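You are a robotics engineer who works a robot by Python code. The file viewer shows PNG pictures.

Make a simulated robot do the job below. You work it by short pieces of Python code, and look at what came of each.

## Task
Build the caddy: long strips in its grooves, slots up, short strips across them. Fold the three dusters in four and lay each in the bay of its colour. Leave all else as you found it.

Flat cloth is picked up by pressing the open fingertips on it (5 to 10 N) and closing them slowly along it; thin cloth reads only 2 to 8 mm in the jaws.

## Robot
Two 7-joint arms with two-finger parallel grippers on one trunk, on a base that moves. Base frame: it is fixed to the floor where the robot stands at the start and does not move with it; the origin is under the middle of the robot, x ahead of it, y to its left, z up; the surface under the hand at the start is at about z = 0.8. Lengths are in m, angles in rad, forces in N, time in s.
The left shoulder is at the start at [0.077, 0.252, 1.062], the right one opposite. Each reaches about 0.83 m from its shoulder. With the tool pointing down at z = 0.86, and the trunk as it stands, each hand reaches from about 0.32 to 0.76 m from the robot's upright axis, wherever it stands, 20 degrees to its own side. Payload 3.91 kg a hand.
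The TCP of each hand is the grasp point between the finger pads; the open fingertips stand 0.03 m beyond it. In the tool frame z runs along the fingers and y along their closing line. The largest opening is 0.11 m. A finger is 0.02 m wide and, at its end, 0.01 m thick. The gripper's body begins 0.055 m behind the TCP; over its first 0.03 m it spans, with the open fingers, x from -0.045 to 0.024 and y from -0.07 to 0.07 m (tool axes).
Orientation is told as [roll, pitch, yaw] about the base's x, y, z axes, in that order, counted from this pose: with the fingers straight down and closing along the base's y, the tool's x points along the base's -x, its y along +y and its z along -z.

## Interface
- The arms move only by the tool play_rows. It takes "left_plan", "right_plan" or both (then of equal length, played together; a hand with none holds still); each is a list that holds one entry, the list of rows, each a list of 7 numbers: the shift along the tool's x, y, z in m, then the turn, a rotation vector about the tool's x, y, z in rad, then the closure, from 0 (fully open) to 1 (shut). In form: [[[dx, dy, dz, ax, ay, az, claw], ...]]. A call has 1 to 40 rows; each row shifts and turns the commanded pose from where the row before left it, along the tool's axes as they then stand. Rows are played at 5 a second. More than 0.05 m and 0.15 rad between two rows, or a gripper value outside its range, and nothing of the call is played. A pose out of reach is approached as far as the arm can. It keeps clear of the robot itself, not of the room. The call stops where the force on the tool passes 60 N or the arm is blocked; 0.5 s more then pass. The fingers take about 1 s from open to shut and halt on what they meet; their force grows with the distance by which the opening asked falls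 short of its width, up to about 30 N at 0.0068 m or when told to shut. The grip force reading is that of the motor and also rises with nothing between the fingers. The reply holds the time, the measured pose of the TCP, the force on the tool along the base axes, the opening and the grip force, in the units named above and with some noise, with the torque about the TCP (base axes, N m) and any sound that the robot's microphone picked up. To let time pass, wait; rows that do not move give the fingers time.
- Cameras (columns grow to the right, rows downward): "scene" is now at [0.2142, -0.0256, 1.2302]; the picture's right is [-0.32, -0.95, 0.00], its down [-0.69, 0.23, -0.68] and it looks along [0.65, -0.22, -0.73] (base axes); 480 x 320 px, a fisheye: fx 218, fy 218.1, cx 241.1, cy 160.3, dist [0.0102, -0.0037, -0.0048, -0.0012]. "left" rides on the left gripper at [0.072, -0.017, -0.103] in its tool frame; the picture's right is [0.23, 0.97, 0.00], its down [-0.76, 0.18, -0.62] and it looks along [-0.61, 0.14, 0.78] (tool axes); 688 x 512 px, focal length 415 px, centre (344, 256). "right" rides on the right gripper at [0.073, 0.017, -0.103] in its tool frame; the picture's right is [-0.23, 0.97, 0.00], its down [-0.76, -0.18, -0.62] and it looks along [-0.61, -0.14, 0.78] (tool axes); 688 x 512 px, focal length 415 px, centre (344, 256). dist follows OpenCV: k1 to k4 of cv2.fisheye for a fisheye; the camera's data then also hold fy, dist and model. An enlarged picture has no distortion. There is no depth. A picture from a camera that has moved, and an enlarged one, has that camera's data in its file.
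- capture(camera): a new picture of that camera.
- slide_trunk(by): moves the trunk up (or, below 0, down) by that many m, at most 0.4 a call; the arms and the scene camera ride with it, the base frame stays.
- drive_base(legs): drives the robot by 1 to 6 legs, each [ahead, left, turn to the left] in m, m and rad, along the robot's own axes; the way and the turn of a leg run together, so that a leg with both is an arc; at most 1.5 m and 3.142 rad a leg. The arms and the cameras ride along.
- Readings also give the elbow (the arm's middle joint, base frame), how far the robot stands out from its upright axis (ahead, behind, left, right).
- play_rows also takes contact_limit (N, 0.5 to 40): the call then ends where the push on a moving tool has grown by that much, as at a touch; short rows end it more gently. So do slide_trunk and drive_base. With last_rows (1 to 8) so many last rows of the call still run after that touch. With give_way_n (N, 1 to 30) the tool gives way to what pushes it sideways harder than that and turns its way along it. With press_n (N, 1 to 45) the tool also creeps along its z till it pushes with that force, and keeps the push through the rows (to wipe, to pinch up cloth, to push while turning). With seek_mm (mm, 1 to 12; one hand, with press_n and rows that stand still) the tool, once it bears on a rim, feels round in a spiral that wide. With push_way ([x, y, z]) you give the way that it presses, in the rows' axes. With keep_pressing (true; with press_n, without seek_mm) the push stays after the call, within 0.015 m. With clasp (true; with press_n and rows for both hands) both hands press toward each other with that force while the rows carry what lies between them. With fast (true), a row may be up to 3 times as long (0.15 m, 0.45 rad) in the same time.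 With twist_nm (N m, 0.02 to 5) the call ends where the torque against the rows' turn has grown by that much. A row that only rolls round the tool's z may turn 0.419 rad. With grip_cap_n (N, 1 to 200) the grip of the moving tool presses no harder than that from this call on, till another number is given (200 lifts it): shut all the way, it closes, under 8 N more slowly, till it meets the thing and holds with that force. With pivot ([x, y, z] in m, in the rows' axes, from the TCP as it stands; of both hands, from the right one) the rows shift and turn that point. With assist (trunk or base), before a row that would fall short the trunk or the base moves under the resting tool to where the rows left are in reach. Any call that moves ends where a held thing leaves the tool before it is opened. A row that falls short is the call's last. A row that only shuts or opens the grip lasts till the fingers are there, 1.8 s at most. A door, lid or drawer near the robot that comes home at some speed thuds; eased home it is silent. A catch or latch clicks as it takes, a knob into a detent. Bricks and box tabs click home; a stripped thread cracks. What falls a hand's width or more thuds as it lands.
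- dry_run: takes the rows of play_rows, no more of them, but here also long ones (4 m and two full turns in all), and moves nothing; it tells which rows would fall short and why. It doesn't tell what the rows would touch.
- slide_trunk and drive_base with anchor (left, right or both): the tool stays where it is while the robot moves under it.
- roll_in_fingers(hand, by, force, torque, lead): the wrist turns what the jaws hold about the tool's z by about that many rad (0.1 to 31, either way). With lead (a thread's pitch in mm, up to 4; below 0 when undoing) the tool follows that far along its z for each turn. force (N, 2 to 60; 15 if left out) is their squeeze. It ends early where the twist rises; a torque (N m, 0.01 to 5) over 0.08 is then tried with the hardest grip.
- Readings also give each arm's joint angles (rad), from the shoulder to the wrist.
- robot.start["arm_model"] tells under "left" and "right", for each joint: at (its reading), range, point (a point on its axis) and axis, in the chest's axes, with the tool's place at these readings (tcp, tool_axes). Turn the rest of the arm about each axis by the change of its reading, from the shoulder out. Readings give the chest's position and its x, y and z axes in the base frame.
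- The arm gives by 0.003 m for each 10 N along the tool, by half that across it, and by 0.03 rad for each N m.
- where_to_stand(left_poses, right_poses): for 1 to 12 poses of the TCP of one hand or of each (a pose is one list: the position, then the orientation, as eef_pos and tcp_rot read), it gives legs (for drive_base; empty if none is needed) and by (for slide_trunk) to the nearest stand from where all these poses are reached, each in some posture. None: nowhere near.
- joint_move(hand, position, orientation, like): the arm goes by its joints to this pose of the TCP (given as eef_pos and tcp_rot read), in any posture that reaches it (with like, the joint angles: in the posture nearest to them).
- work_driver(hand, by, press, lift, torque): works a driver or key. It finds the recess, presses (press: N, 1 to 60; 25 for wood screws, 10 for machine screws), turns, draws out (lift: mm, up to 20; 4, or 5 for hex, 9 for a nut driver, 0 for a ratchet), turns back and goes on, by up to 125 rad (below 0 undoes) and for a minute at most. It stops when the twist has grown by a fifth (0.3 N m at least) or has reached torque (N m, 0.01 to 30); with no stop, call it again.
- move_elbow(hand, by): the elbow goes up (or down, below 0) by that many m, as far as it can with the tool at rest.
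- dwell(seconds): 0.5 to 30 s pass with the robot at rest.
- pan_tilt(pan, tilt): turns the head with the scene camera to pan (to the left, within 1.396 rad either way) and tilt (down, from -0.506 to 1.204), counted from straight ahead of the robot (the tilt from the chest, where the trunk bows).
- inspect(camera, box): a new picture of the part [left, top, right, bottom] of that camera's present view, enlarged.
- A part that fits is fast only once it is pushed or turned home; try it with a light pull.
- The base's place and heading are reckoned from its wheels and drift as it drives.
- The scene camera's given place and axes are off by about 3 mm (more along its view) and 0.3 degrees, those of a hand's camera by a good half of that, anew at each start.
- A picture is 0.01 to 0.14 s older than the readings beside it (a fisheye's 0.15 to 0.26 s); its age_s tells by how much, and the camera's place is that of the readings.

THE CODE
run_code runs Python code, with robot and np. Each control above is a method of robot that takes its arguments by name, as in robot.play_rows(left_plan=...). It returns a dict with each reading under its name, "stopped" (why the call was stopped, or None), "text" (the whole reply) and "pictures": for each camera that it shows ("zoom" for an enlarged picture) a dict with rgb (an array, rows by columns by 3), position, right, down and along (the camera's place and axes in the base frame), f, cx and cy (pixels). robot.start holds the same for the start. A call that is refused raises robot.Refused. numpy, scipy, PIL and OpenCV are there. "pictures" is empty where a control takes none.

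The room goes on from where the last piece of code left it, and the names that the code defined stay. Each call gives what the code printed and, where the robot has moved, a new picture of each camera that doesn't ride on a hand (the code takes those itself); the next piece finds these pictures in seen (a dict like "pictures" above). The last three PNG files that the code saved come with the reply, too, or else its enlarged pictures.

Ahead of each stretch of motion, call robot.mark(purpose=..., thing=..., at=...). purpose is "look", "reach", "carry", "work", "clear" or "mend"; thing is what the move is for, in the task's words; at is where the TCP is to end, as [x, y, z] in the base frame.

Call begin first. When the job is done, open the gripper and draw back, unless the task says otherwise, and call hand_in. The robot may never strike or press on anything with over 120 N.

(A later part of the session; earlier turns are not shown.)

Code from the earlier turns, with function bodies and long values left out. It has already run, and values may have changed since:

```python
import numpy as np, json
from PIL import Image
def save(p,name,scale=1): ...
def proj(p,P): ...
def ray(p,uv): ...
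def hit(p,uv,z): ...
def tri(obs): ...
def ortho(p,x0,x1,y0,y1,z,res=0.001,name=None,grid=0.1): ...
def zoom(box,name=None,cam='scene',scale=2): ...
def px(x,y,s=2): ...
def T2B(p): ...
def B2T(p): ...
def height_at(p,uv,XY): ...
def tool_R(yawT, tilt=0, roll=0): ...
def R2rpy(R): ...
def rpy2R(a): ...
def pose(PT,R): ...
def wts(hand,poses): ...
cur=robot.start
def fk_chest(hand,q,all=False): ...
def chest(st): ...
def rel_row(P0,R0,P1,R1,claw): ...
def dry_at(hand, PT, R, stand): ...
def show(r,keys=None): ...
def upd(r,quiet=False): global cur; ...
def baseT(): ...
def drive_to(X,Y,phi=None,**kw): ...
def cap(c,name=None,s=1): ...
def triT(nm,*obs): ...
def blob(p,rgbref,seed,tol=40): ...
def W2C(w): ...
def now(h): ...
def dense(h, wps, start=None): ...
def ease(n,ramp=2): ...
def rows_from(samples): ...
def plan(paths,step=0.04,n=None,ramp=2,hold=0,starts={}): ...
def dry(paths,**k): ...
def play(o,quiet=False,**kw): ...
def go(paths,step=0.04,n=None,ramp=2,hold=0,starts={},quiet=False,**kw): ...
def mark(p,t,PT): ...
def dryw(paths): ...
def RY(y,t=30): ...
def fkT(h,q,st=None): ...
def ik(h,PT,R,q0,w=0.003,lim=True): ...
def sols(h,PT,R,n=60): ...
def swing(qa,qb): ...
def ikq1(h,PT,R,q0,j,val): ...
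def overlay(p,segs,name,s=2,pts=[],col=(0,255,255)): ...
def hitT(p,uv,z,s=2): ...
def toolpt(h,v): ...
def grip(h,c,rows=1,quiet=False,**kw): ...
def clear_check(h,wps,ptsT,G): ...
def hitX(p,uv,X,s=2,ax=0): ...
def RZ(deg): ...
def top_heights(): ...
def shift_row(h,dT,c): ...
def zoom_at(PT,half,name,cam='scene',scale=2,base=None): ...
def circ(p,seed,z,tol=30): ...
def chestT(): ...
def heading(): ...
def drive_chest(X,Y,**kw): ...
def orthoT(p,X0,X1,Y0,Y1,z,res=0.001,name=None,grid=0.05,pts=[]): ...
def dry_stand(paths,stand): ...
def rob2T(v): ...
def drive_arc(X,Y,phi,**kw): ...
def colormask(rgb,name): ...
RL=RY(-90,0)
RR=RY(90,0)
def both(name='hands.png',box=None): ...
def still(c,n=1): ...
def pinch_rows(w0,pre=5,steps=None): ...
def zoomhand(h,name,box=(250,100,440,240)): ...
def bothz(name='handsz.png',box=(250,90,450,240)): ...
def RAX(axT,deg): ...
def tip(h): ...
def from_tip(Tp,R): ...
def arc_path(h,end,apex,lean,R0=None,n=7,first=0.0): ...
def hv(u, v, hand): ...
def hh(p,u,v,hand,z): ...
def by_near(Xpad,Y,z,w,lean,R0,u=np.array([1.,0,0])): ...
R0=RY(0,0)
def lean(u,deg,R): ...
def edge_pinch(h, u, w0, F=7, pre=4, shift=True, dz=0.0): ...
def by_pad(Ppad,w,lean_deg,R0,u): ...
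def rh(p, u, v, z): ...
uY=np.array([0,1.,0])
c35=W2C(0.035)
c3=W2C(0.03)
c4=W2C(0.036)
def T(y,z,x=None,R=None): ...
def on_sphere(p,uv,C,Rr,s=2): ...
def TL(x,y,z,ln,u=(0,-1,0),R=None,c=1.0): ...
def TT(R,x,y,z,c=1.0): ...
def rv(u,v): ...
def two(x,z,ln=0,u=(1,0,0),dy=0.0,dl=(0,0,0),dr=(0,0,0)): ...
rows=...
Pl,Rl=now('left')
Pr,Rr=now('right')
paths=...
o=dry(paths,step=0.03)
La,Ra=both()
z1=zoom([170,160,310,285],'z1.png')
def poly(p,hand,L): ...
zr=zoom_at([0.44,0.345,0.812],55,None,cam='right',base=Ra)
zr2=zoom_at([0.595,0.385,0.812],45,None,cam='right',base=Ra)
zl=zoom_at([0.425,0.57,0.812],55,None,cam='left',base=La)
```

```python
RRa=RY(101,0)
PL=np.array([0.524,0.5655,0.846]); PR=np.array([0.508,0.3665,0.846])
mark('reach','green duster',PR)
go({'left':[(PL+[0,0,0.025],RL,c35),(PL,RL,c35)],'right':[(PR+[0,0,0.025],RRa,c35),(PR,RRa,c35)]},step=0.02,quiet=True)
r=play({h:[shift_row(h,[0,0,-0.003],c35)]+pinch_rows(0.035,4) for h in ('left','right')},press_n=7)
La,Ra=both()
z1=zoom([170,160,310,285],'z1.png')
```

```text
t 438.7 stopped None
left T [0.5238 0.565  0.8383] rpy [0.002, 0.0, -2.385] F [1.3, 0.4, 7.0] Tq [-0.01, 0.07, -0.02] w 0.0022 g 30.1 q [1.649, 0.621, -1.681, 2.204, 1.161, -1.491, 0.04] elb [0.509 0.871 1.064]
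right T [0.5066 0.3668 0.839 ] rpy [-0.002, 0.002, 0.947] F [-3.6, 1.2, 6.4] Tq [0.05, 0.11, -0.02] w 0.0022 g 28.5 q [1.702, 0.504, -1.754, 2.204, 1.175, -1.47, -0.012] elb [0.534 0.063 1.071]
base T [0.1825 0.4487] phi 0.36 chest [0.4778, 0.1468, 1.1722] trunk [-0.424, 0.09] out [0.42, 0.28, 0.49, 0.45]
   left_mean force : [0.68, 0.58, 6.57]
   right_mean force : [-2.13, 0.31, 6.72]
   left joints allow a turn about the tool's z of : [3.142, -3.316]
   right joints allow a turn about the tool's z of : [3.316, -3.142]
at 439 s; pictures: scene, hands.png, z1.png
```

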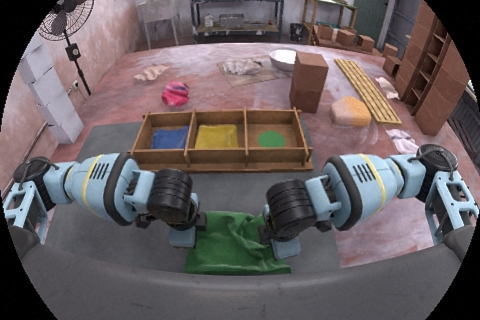

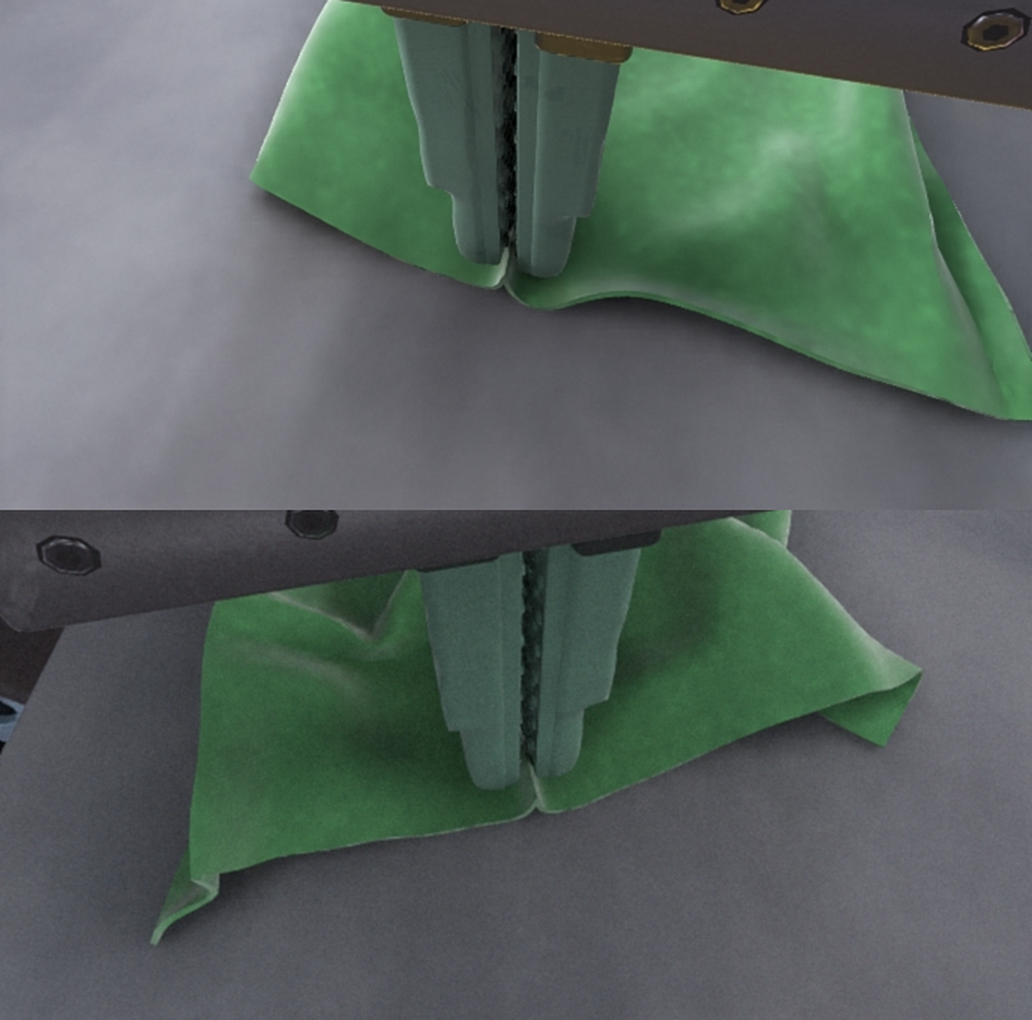

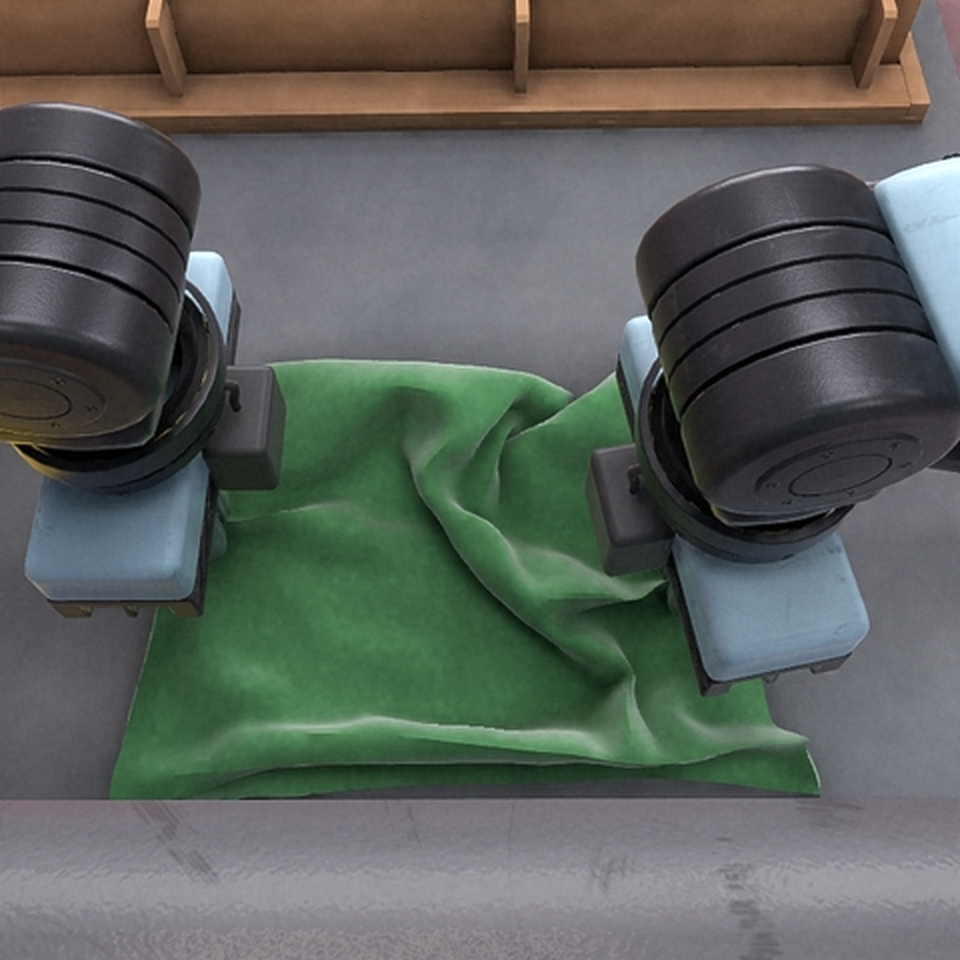

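```python
mark('work','green duster',[0.51,0.34,0.86])
go({'left':[TT(RL,0.522,0.567,0.826)],'right':[TT(RY(96,0),0.509,0.358,0.826)]},step=0.01,quiet=True)
r=go({'left':[TT(RL,0.515,0.574,0.83)],'right':[TT(RR,0.515,0.334,0.83)]},step=0.005,contact_limit=3.0)
La,Ra=both()
z1=zoom([170,160,310,285],'z1.png')
```

```text
t 442.2 stopped stopped in row 9 (right hand): the force on the tool changed by as much as was asked; the commanded pose now lies on the row's line, as far along as the tool got
left T [0.5163 0.5714 0.8589] rpy [0.0, -0.003, -2.384] F [-1.2, -0.8, 0.2] Tq [-0.11, 0.11, -0.01] w 0.0022 g 30.0 q [1.676, 0.651, -1.653, 2.267, 1.203, -1.522, 0.059] elb [0.506 0.88  1.074]
right T [0.514  0.3389 0.8591] rpy [-0.004, -0.002, 0.764] F [1.1, 0.9, 0.0] Tq [0.08, -0.09, 0.03] w 0.0022 g 29.6 q [1.717, 0.609, -1.7, 2.262, 1.213, -1.496, 0.106] elb [0.521 0.031 1.082]
base T [0.1825 0.4487] phi 0.36 chest [0.4784, 0.1462, 1.1719] trunk [-0.425, 0.089] out [0.41, 0.28, 0.5, 0.48]
   left joints allow a turn about the tool's z of : [3.142, -3.142]
   right joints allow a turn about the tool's z of : [3.142, -3.142]
   stopped in row 9 (right hand) : the force on the tool changed by as much as was asked; the commanded pose now lies on the row's line, as far along as the tool got
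at 442 s; pictures: scene, hands.png, z1.png
```

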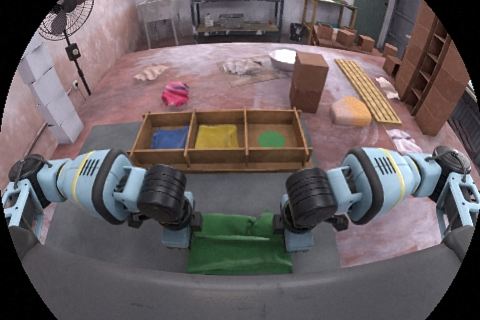

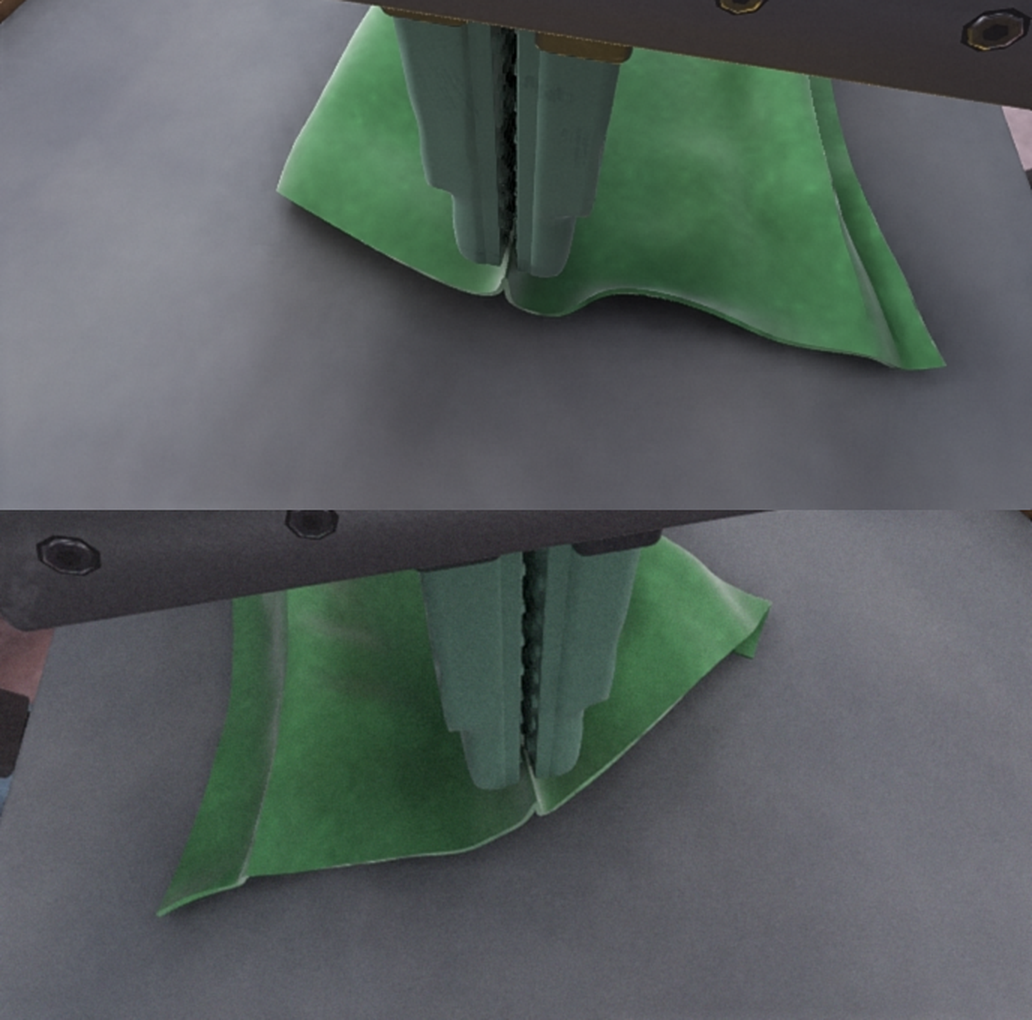

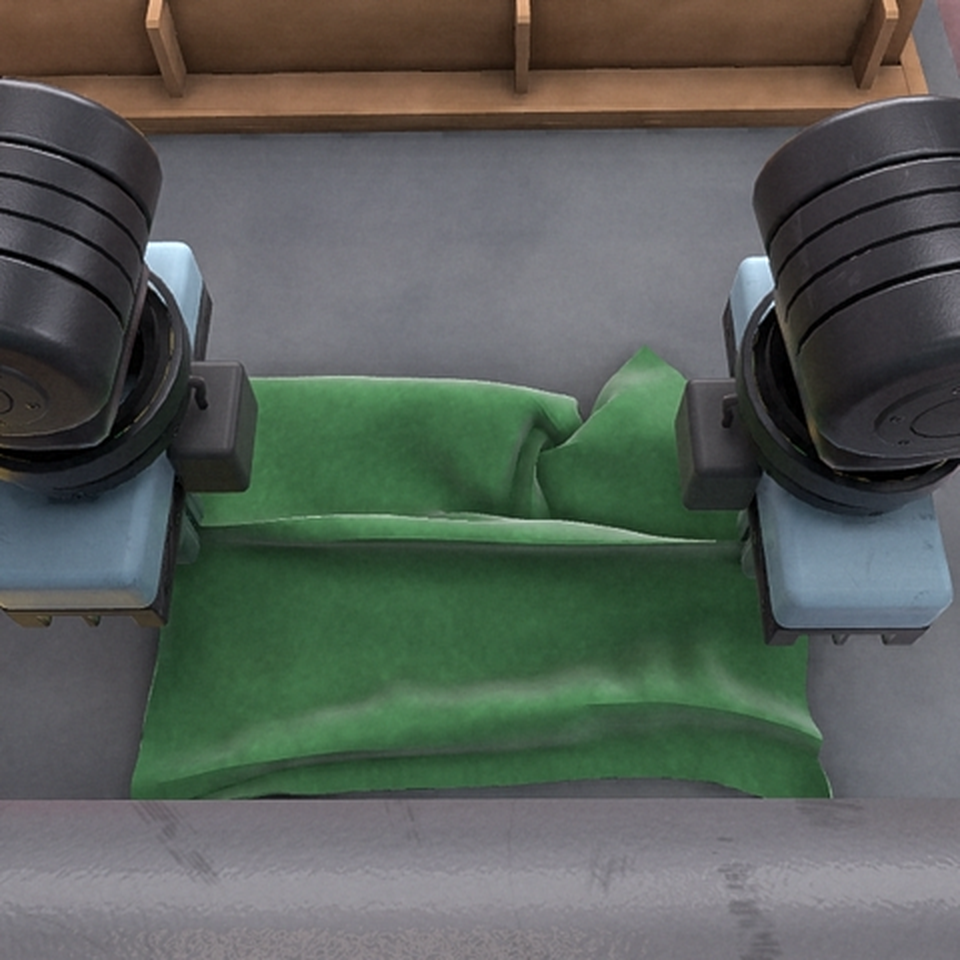

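```python
YL,YR=0.5715,0.3388
pts=[(0.51,0.88),(0.492,0.935),(0.478,0.965)]
paths={h:[two(*p)[h] for p in pts] for h in ('left','right')}
o=dry(paths,step=0.017)
mark('work','green duster',paths['right'][-1][0])
play(o)
La,Ra=both()
z1=zoom([150,170,330,295],'z1.png')
```

```text
rows 10
every row is in reach
t 444.7 stopped None
left T [0.4784 0.5714 0.9942] rpy [-0.001, 0.004, -2.384] F [-1.2, -1.3, -0.1] Tq [-0.07, 0.15, -0.02] w 0.0022 g 30.0 q [1.911, 0.628, -1.414, 2.454, 1.618, -1.695, 0.248] elb [0.524 0.873 1.146]
right T [0.4779 0.3387 0.9949] rpy [0.002, -0.002, 0.751] F [1.4, 1.1, -0.1] Tq [0.1, -0.09, 0.02] w 0.0022 g 28.5 q [1.955, 0.595, -1.456, 2.442, 1.625, -1.651, 0.29] elb [0.534 0.036 1.158]
base T [0.1825 0.4487] phi 0.36 chest [0.4783, 0.1464, 1.1725] trunk [-0.425, 0.089] out [0.41, 0.28, 0.49, 0.48]
   left joints allow a turn about the tool's z of : [3.142, -2.793]
   right joints allow a turn about the tool's z of : [2.618, -3.142]
at 446 s; pictures: scene, hands.png, z1.png
```

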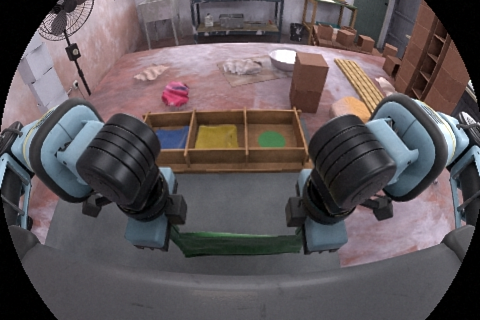

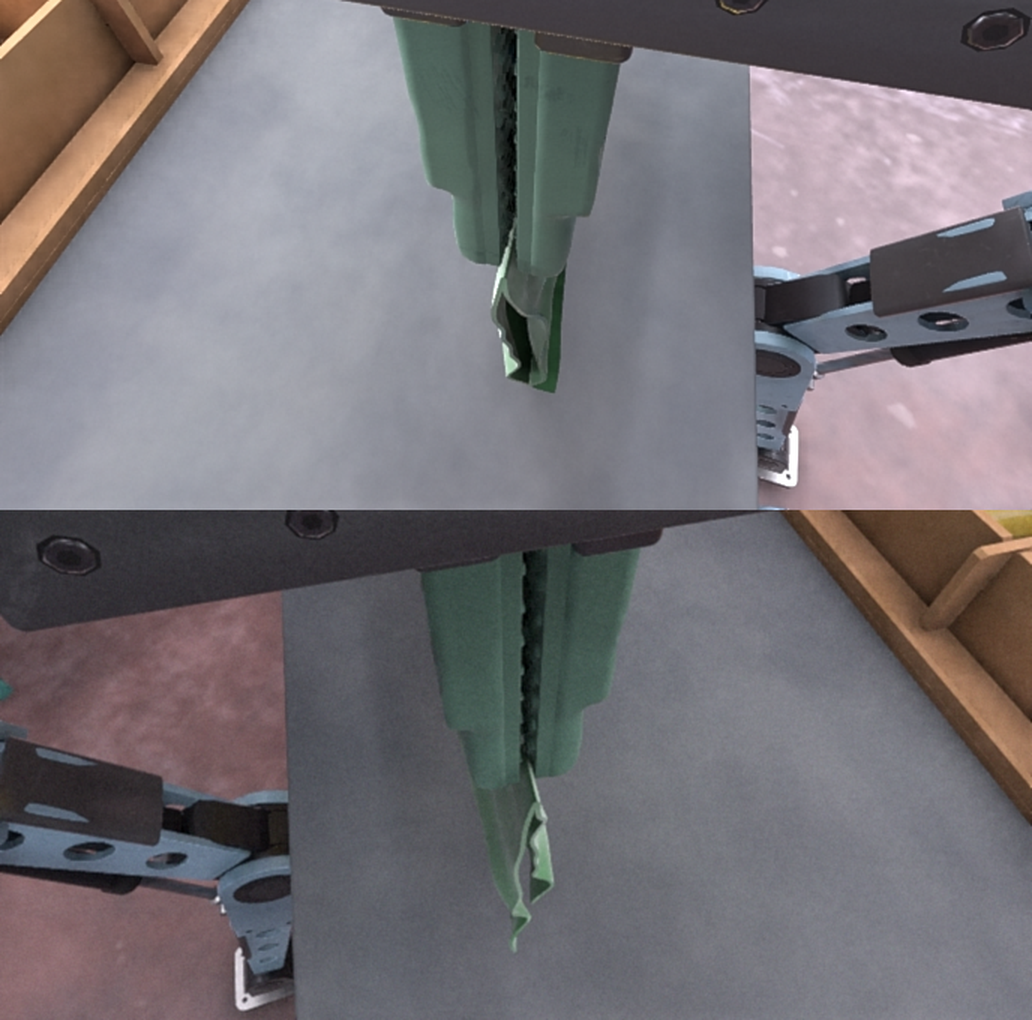

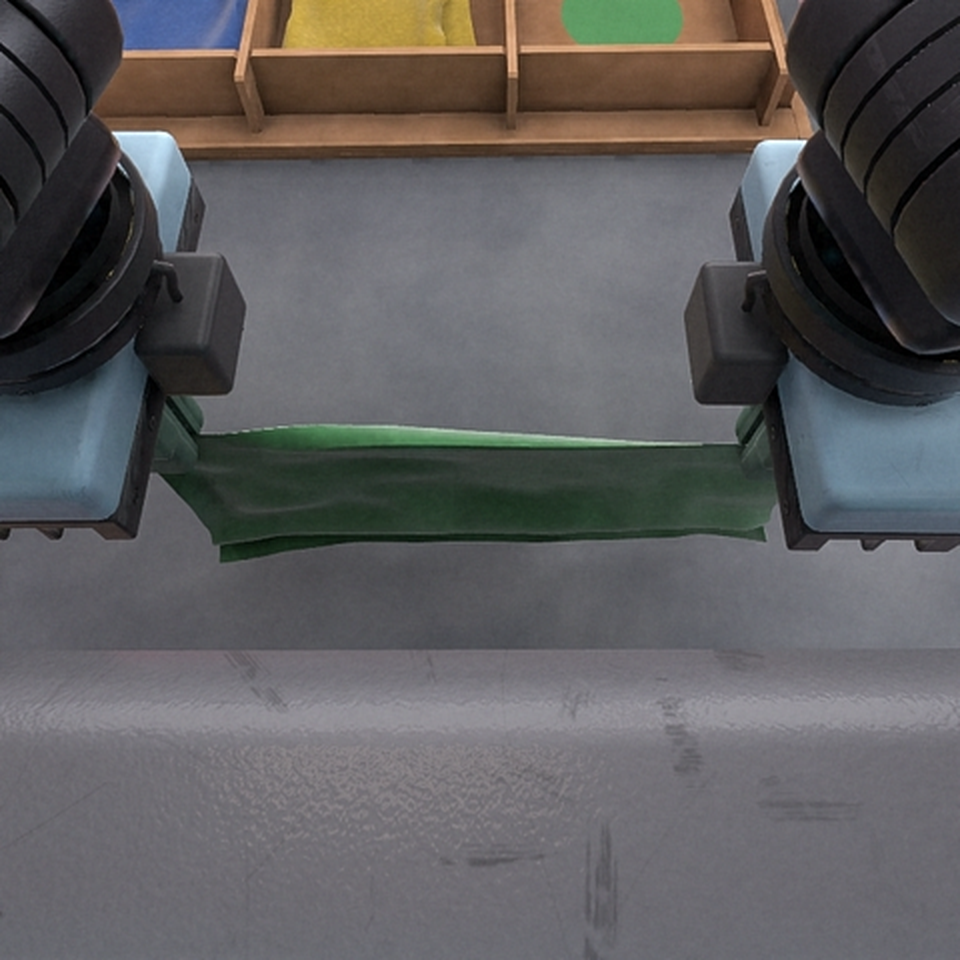

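```python
pts=[(0.478,0.942,0),(0.51,0.924,0),(0.555,0.896,1),(0.60,0.853,3),(0.63,0.822,5),(0.641,0.816,5)]
paths={h:[two(*p)[h] for p in pts] for h in ('left','right')}
o=dry(paths,step=0.016)
mark('work','green duster',paths['right'][-1][0])
play(o)
La,Ra=both()
z1=zoom([170,160,310,275],'z1.png')
```

```text
rows 17
every row is in reach
t 451.5 stopped None
left T [0.6425 0.5709 0.8465] rpy [-0.082, -0.004, -2.388] F [-1.4, -1.1, 0.0] Tq [-0.06, 0.09, -0.01] w 0.0022 g 30.3 q [1.698, 0.541, -1.574, 1.751, 1.374, -1.491, -0.363] elb [0.527 0.848 1.077]
right T [0.6438 0.3385 0.8457] rpy [0.084, 0.003, 0.759] F [1.3, 1.2, -0.4] Tq [0.08, -0.04, 0.01] w 0.0022 g 29.1 q [1.73, 0.513, -1.618, 1.733, 1.395, -1.466, -0.335] elb [0.536 0.061 1.084]
base T [0.1825 0.4487] phi 0.36 chest [0.4782, 0.1463, 1.1719] trunk [-0.425, 0.089] out [0.53, 0.28, 0.46, 0.45]
   left joints allow a turn about the tool's z of : [2.618, -3.491]
   right joints allow a turn about the tool's z of : [3.316, -2.618]
at 451 s; pictures: scene, hands.png, z1.png
```

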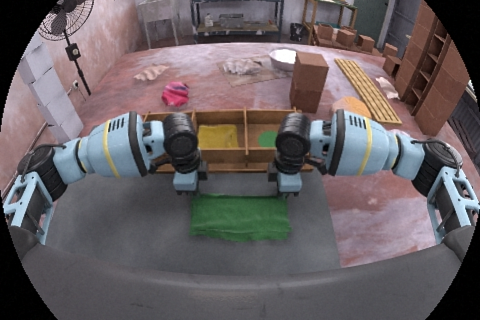

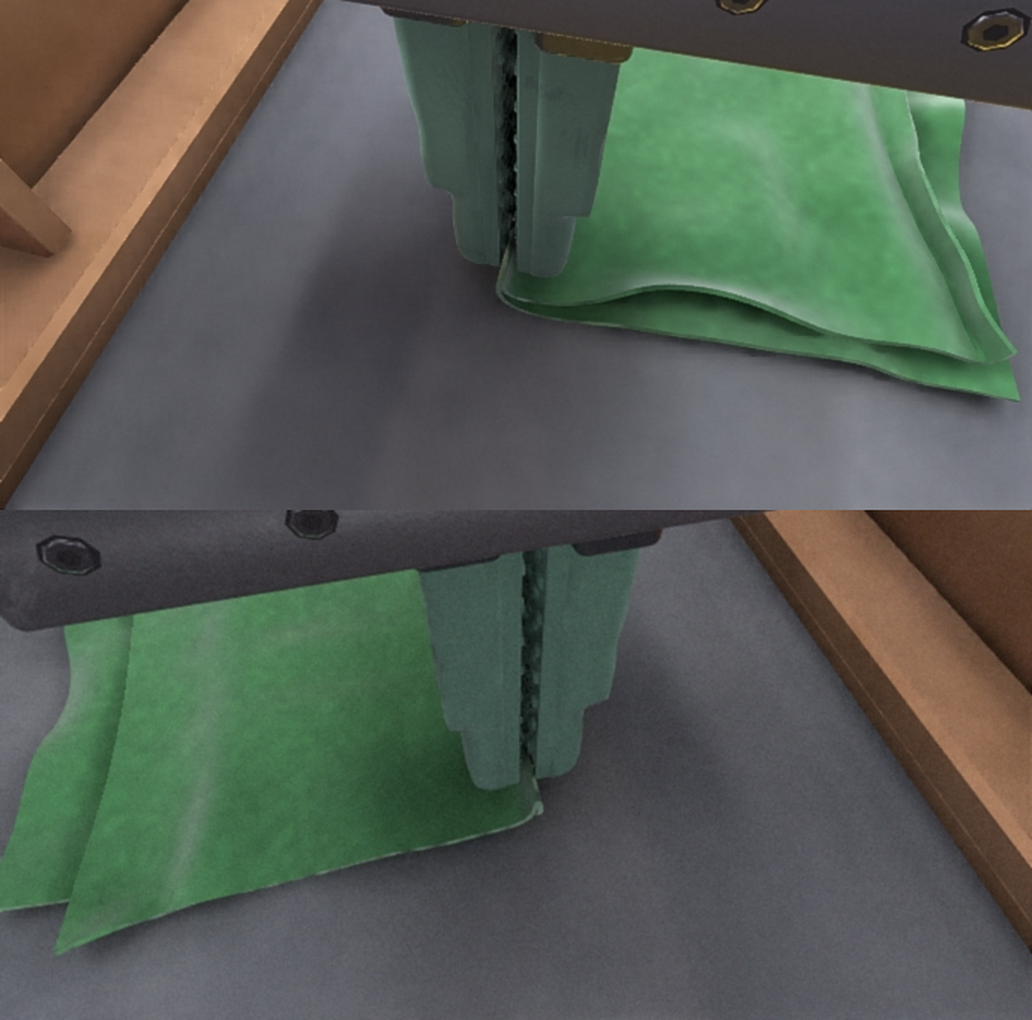

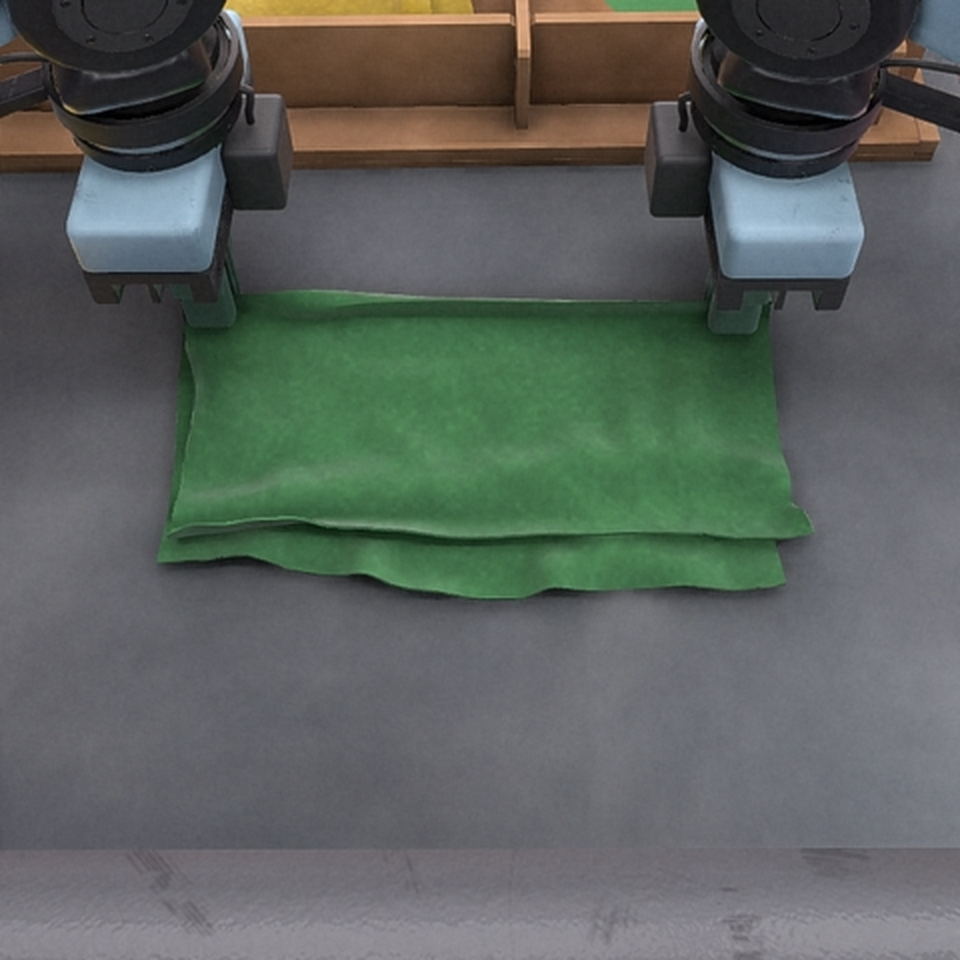

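```python
for nm,(u,v),z in [('top-left',(168,535),0.815),('low-left',(158,561),0.809),('top-right',(811,533),0.812),('low-right',(785,584),0.809),('top mid',(480,540),0.812),('low mid',(480,598),0.809)]:
    print('S',nm,hitT(z1,(u,v),z).round(4))
mark('clear','green duster',[0.655,0.339,0.88])
rows={h:[shift_row(h,[0.004,0,0.001],W2C(0.016)),shift_row(h,[0.008,0,0.002],c3),shift_row(h,[0.006,0,0.006],c3)] for h in ('left','right')}
play(rows,quiet=True)
Pl,_=now('left'); Pr,_=now('right')
PRp=np.array([0.585,0.342,0.885])
mark('reach','green duster',PRp)
paths={'left':[(Pl+[-0.003,0,0.03],RL,c3),([0.62,0.65,0.93],RL,c35),([0.55,0.78,0.96],RL,c35)],
       'right':[(Pr+[-0.003,0,0.03],RR,c3),([0.62,0.34,0.90],RY(50,0),c4),(PRp,R0,c4)]}
o=dry(paths,step=0.035); play(o)
pr=cap('right'); Image.fromarray(pr['rgb'][:340][::-1,::-1]).resize((1376,680),Image.LANCZOS).save('r.png')
z1=zoom([170,160,310,275],'z1.png')
```

```text
S top-left [0.5438 0.5773 0.815 ]
S low-left [0.5355 0.5812 0.809 ]
S top-right [0.5468 0.3203 0.812 ]
S low-right [0.5277 0.3328 0.809 ]
S top mid [0.5434 0.4531 0.812 ]
S low mid [0.5217 0.4529 0.809 ]
rows 16
every row is in reach
t 455.9 stopped None
left T [0.549  0.78   0.9615] rpy [0.005, 0.0, -2.384] F [0.7, 0.5, 0.0] Tq [-0.07, 0.09, -0.01] w 0.0332 g 0.0 q [1.841, 1.318, -1.452, 2.292, 1.522, -1.573, -0.604] elb [0.348 1.016 1.151]
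right T [0.5861 0.3421 0.8848] rpy [-0.002, 0.0, -0.819] F [-0.1, -0.5, 0.0] Tq [0.07, 0.0, 0.0] w 0.0362 g 0.0 q [1.693, 0.581, -1.522, 2.047, 1.299, -1.583, 1.468] elb [0.525 0.04  1.08 ]
base T [0.1825 0.4487] phi 0.36 chest [0.4782, 0.1465, 1.1726] trunk [-0.425, 0.089] out [0.45, 0.28, 0.64, 0.47]
   left joints allow a turn about the tool's z of : [2.269, -3.491]
   right joints allow a turn about the tool's z of : [1.571, -4.538]
at 456 s; pictures: scene, r.png, z1.png
```

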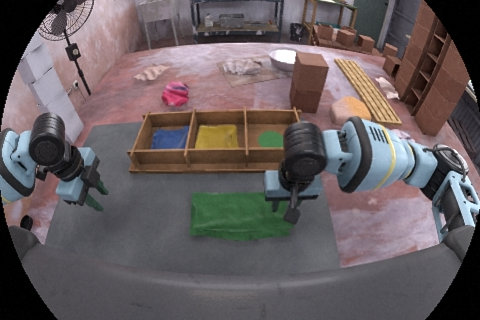

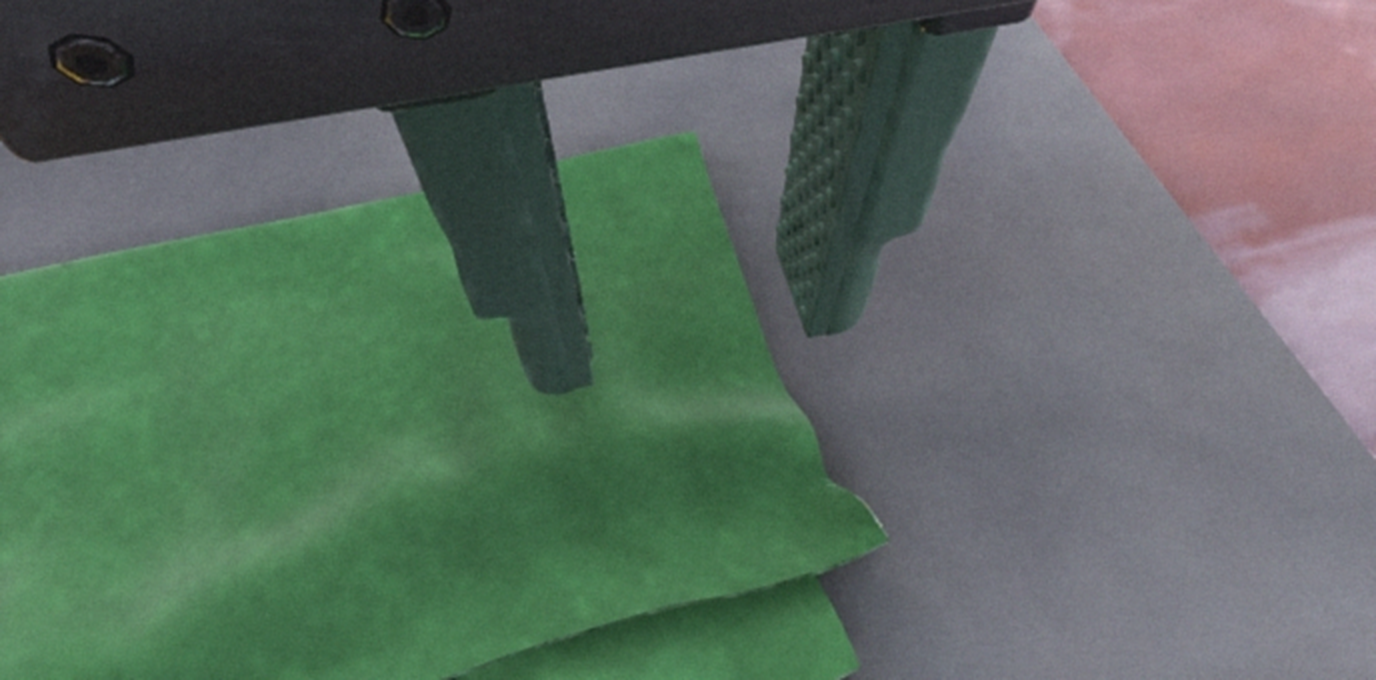

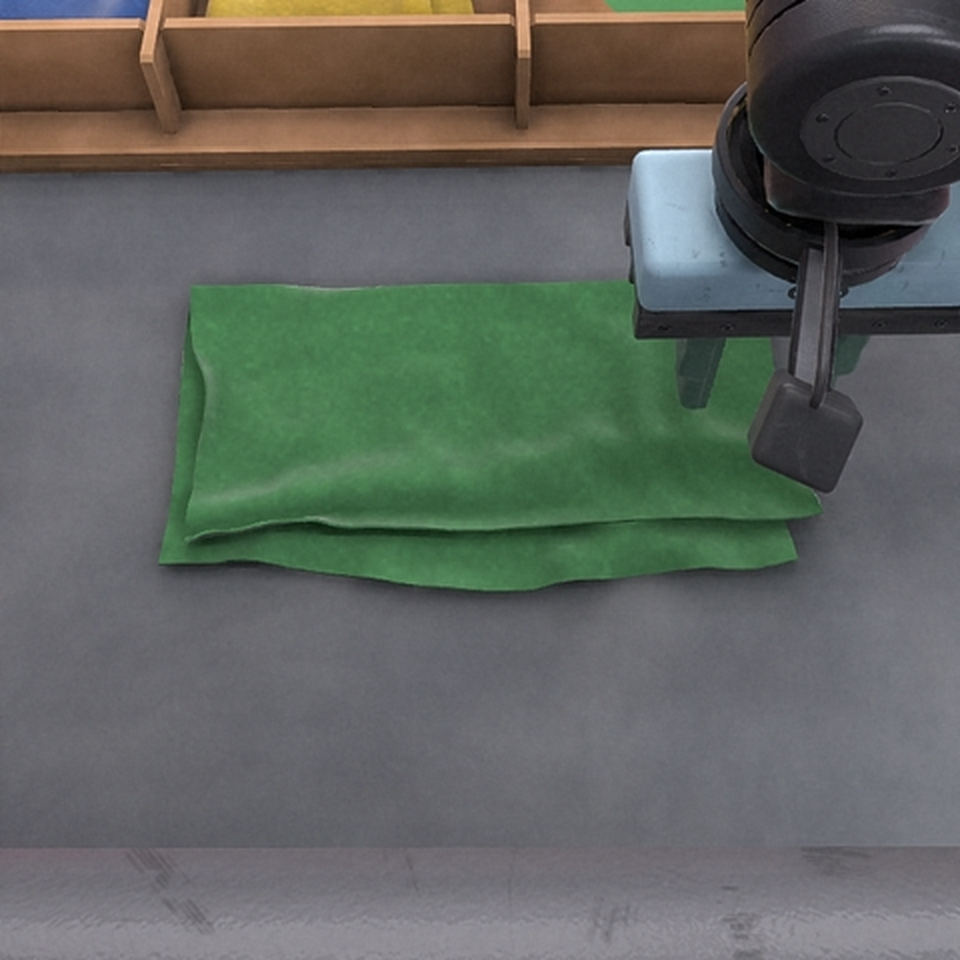

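```python
for nm,(u,v) in [('far corner',(695,133)),('edge',(738,260)),('edge',(775,365)),('edge',(826,475)),('top corner',(888,540)),('low edge',(815,576)),('low corner',(859,666))]:
    print(nm,rh(pr,u,v,0.811).round(4))
for nm,(u,v),z in [('far-left',(191,286),0.812),('top-left',(186,540),0.815),('low-left',(160,564),0.809),('top-right',(821,512),0.812),('low-right',(797,560),0.809),('low mid',(500,590),0.809),('far mid',(500,283),0.812)]:
    print('S',nm,hitT(z1,(u,v),z).round(4))
```

```text
far corner [0.6617 0.3225 0.811 ]
edge [0.6182 0.3221 0.811 ]
edge [0.5889 0.3215 0.811 ]
edge [0.5625 0.3184 0.811 ]
top corner [0.5474 0.3106 0.811 ]
low edge [0.5445 0.327  0.811 ]
low corner [0.528  0.3241 0.811 ]
S far-left [0.6586 0.5857 0.812 ]
S top-left [0.5417 0.5701 0.815 ]
S low-left [0.5342 0.5804 0.809 ]
S top-right [0.5553 0.3148 0.812 ]
S low-right [0.5369 0.3266 0.809 ]
S low mid [0.5247 0.4451 0.809 ]
S far mid [0.6608 0.445  0.812 ]
at 456 s; pictures: none, as the robot has not moved
```

```python
Pp,Rp,cp=by_pad([0.597,0.319,0.8125],0.042,-2.3,R0,uY)
mark('reach','green duster',Pp)
go({'right':[(Pp+[0,0,0.015],Rp,cp),(Pp,Rp,cp)]},step=0.015,quiet=True)
r=play({'right':edge_pinch('right',uY,0.042,dz=-0.002)+still(1.0,1)},press_n=7)
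pr=cap('right'); Image.fromarray(pr['rgb'][:340][::-1,::-1]).resize((1376,680),Image.LANCZOS).save('r.png')
z1=zoom([170,160,310,275],'z1.png')
```

```text
t 459.9 stopped None
left T [0.549  0.7794 0.9614] rpy [0.005, 0.002, -2.384] F [0.4, 0.1, -0.2] Tq [-0.02, 0.06, 0.0] w 0.0332 g 0.0 q [1.841, 1.316, -1.454, 2.292, 1.52, -1.573, -0.602] elb [0.349 1.015 1.151]
right T [0.5972 0.3563 0.8386] rpy [0.038, 0.004, -0.808] F [-3.2, -2.4, 6.1] Tq [0.02, 0.07, 0.03] w 0.0037 g 30.3 q [1.606, 0.543, -1.545, 1.941, 1.211, -1.494, 1.4] elb [0.521 0.052 1.052]
base T [0.1825 0.4487] phi 0.36 chest [0.4778, 0.1464, 1.1726] trunk [-0.425, 0.089] out [0.46, 0.28, 0.64, 0.46]
   left_mean force : [0.45, 0.07, -0.15]
   right_mean force : [-3.54, -3.7, 6.76]
   right joints allow a turn about the tool's z of : [1.92, -4.538]
at 460 s; pictures: scene, r.png, z1.png
```

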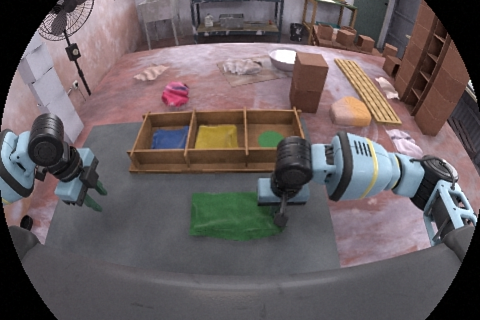

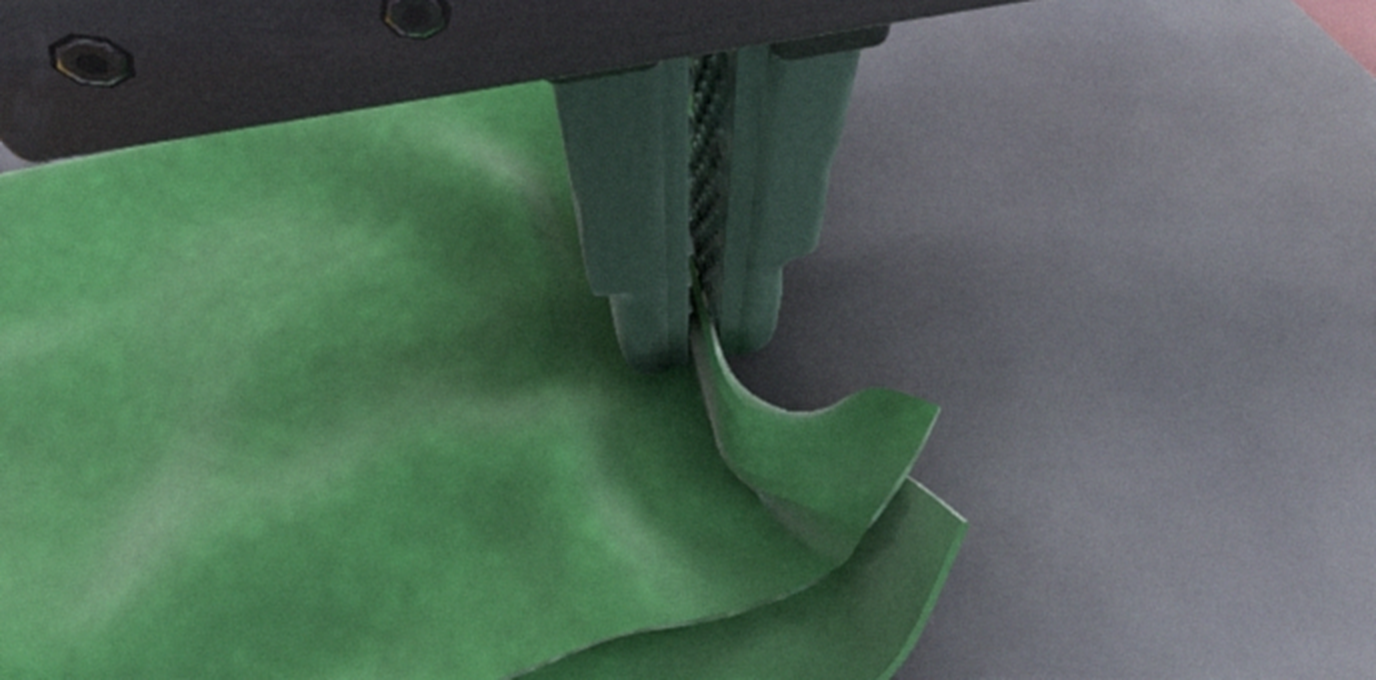

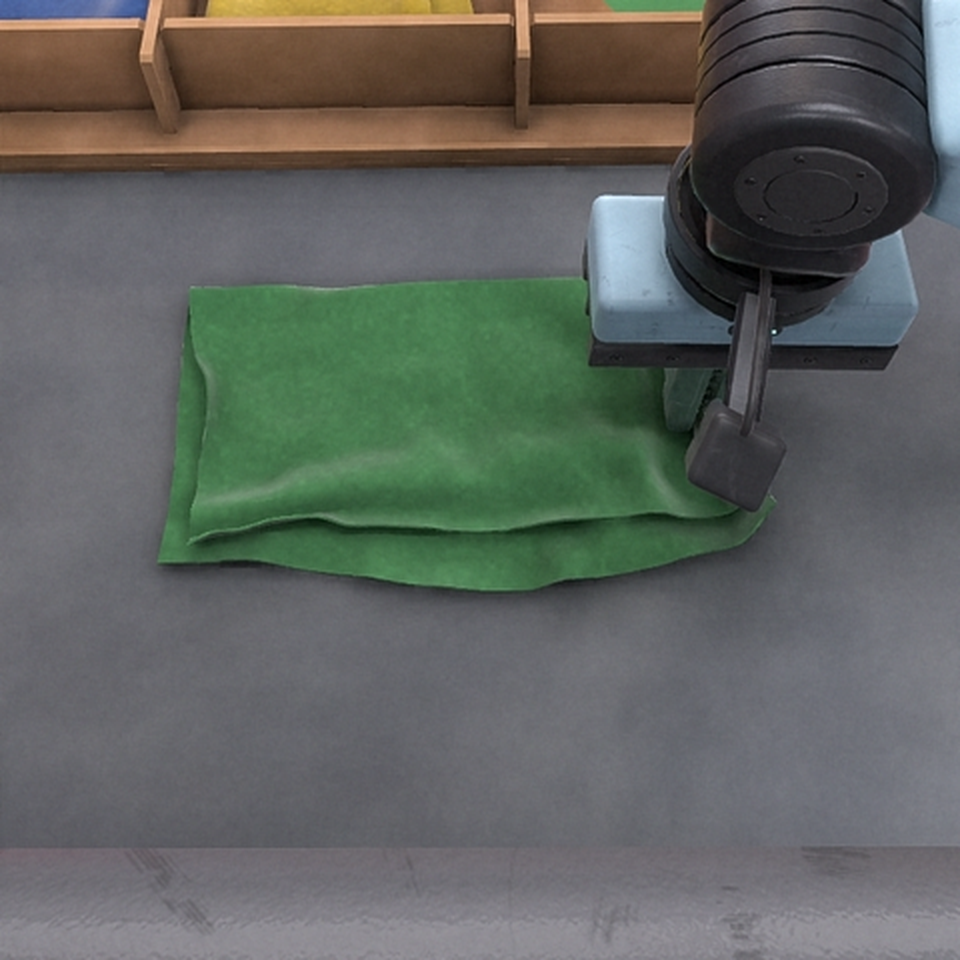

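```python
Xs=0.592
path=[T(0.358,0.84,0.597,R=Rp),T(0.36,0.92,0.596),T(0.35,1.0),T(0.328,1.046),T(0.316,1.057),T(0.322,1.039),T(0.365,1.028),T(0.415,1.019),T(0.465,1.003),T(0.525,0.982),T(0.575,0.952),T(0.608,0.915)]
o=dry({'right':path},step=0.019)
mark('work','green duster',path[-1][0])
play(o)
pr=cap('right'); Image.fromarray(pr['rgb'][:340][::-1,::-1]).resize((1376,680),Image.LANCZOS).save('r.png')
z2=zoom([165,165,280,260],'z2.png')
```

```text
rows 33
every row is in reach
t 467.1 stopped None
left T [0.5493 0.7795 0.9615] rpy [0.005, 0.002, -2.384] F [0.6, 0.2, -0.1] Tq [-0.03, 0.08, -0.01] w 0.0332 g 0.1 q [1.84, 1.316, -1.456, 2.29, 1.518, -1.573, -0.604] elb [0.349 1.015 1.152]
right T [0.5925 0.6092 0.9445] rpy [0.011, -0.002, -0.817] F [-0.4, -0.2, 0.2] Tq [0.0, -0.04, 0.02] w 0.0037 g 29.8 q [1.901, -0.223, -1.569, 1.328, 1.48, -1.56, 1.559] elb [0.557 0.301 1.137]
base T [0.1825 0.4487] phi 0.36 chest [0.4782, 0.1466, 1.1732] trunk [-0.425, 0.089] out [0.46, 0.28, 0.64, 0.32]
   right joints allow a turn about the tool's z of : [1.396, -4.538]
at 467 s; pictures: scene, r.png, z2.png
```

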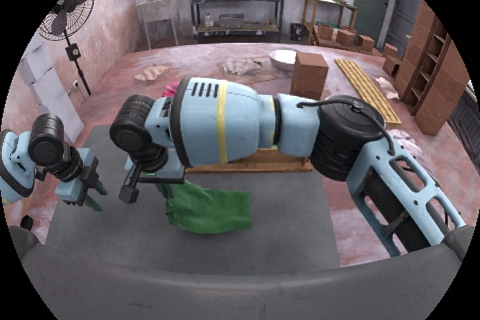

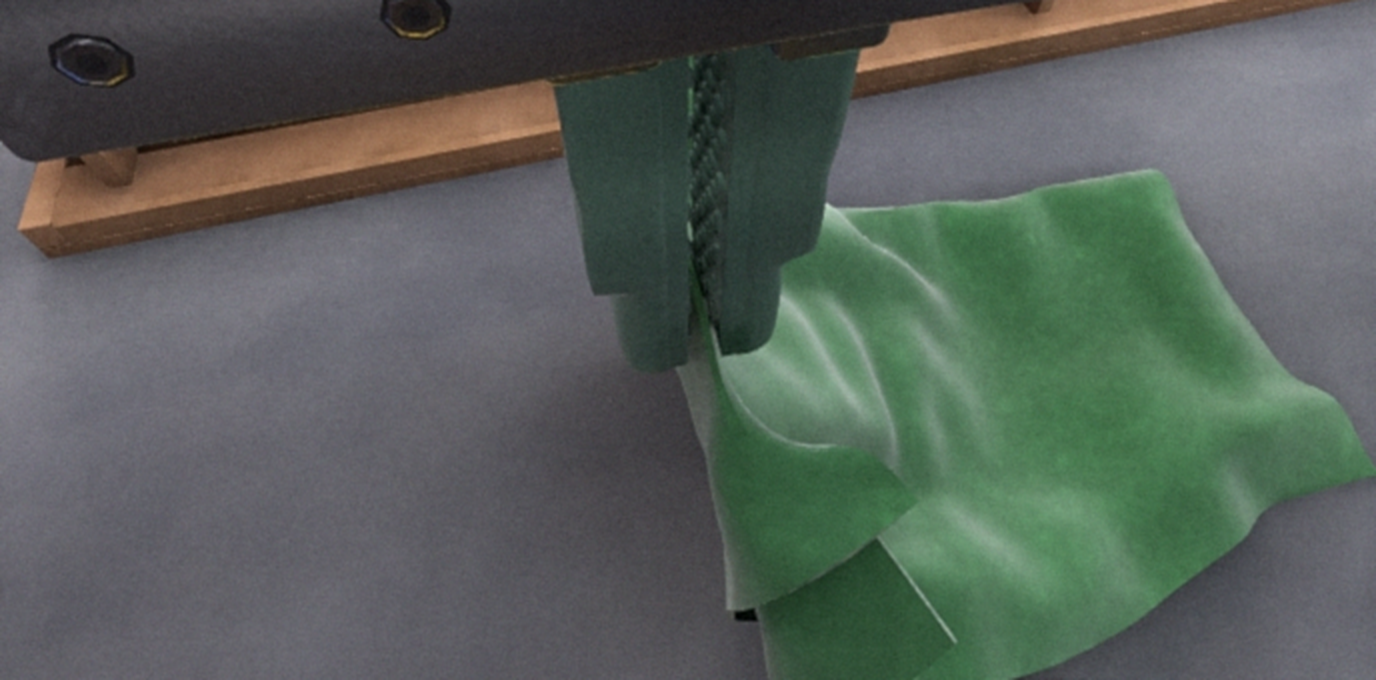

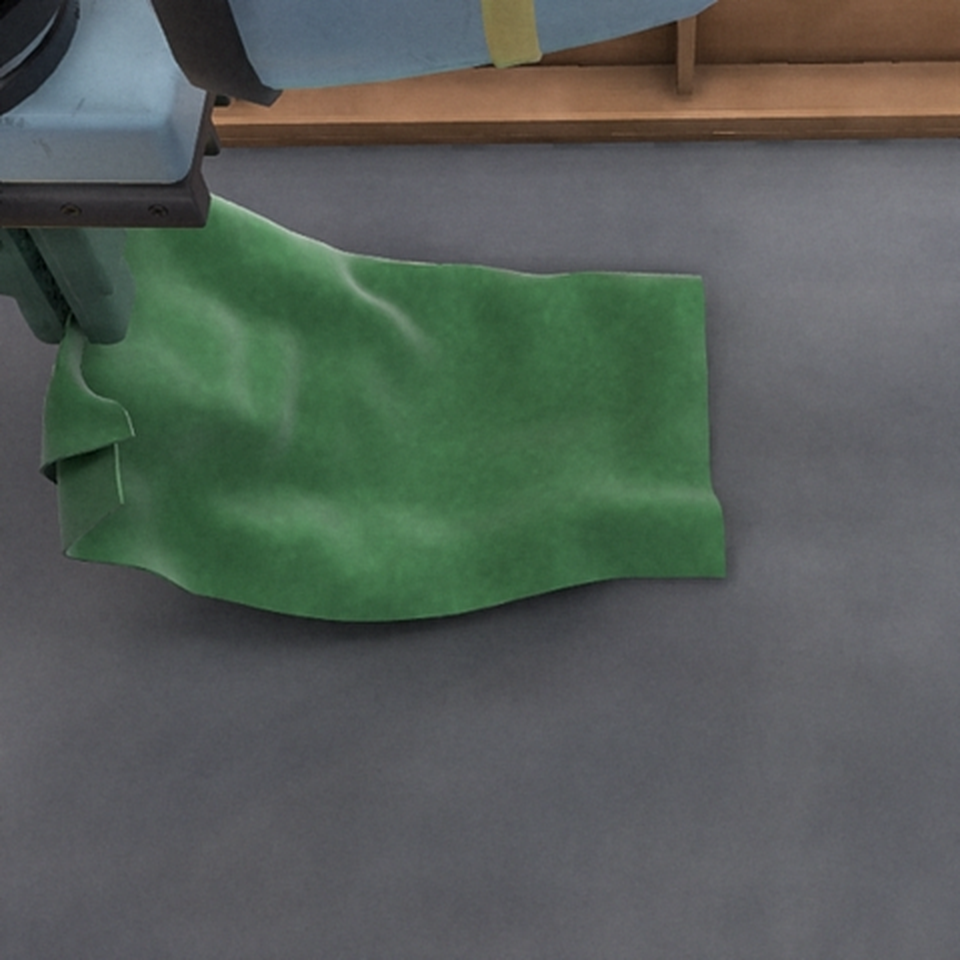

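```python
z2=zoom([165,165,280,260],'z2.png')
pr=cap('right'); Image.fromarray(pr['rgb'][:340][::-1,::-1]).resize((1376,680),Image.LANCZOS).save('r.png')
print(tip('right'), cur['right_gripper_width'], cur['right_grasp_force'])
```

```text
[0.5926 0.6095 0.9145] 0.0037 29.8
at 467 s; pictures: z2.png, r.png
```

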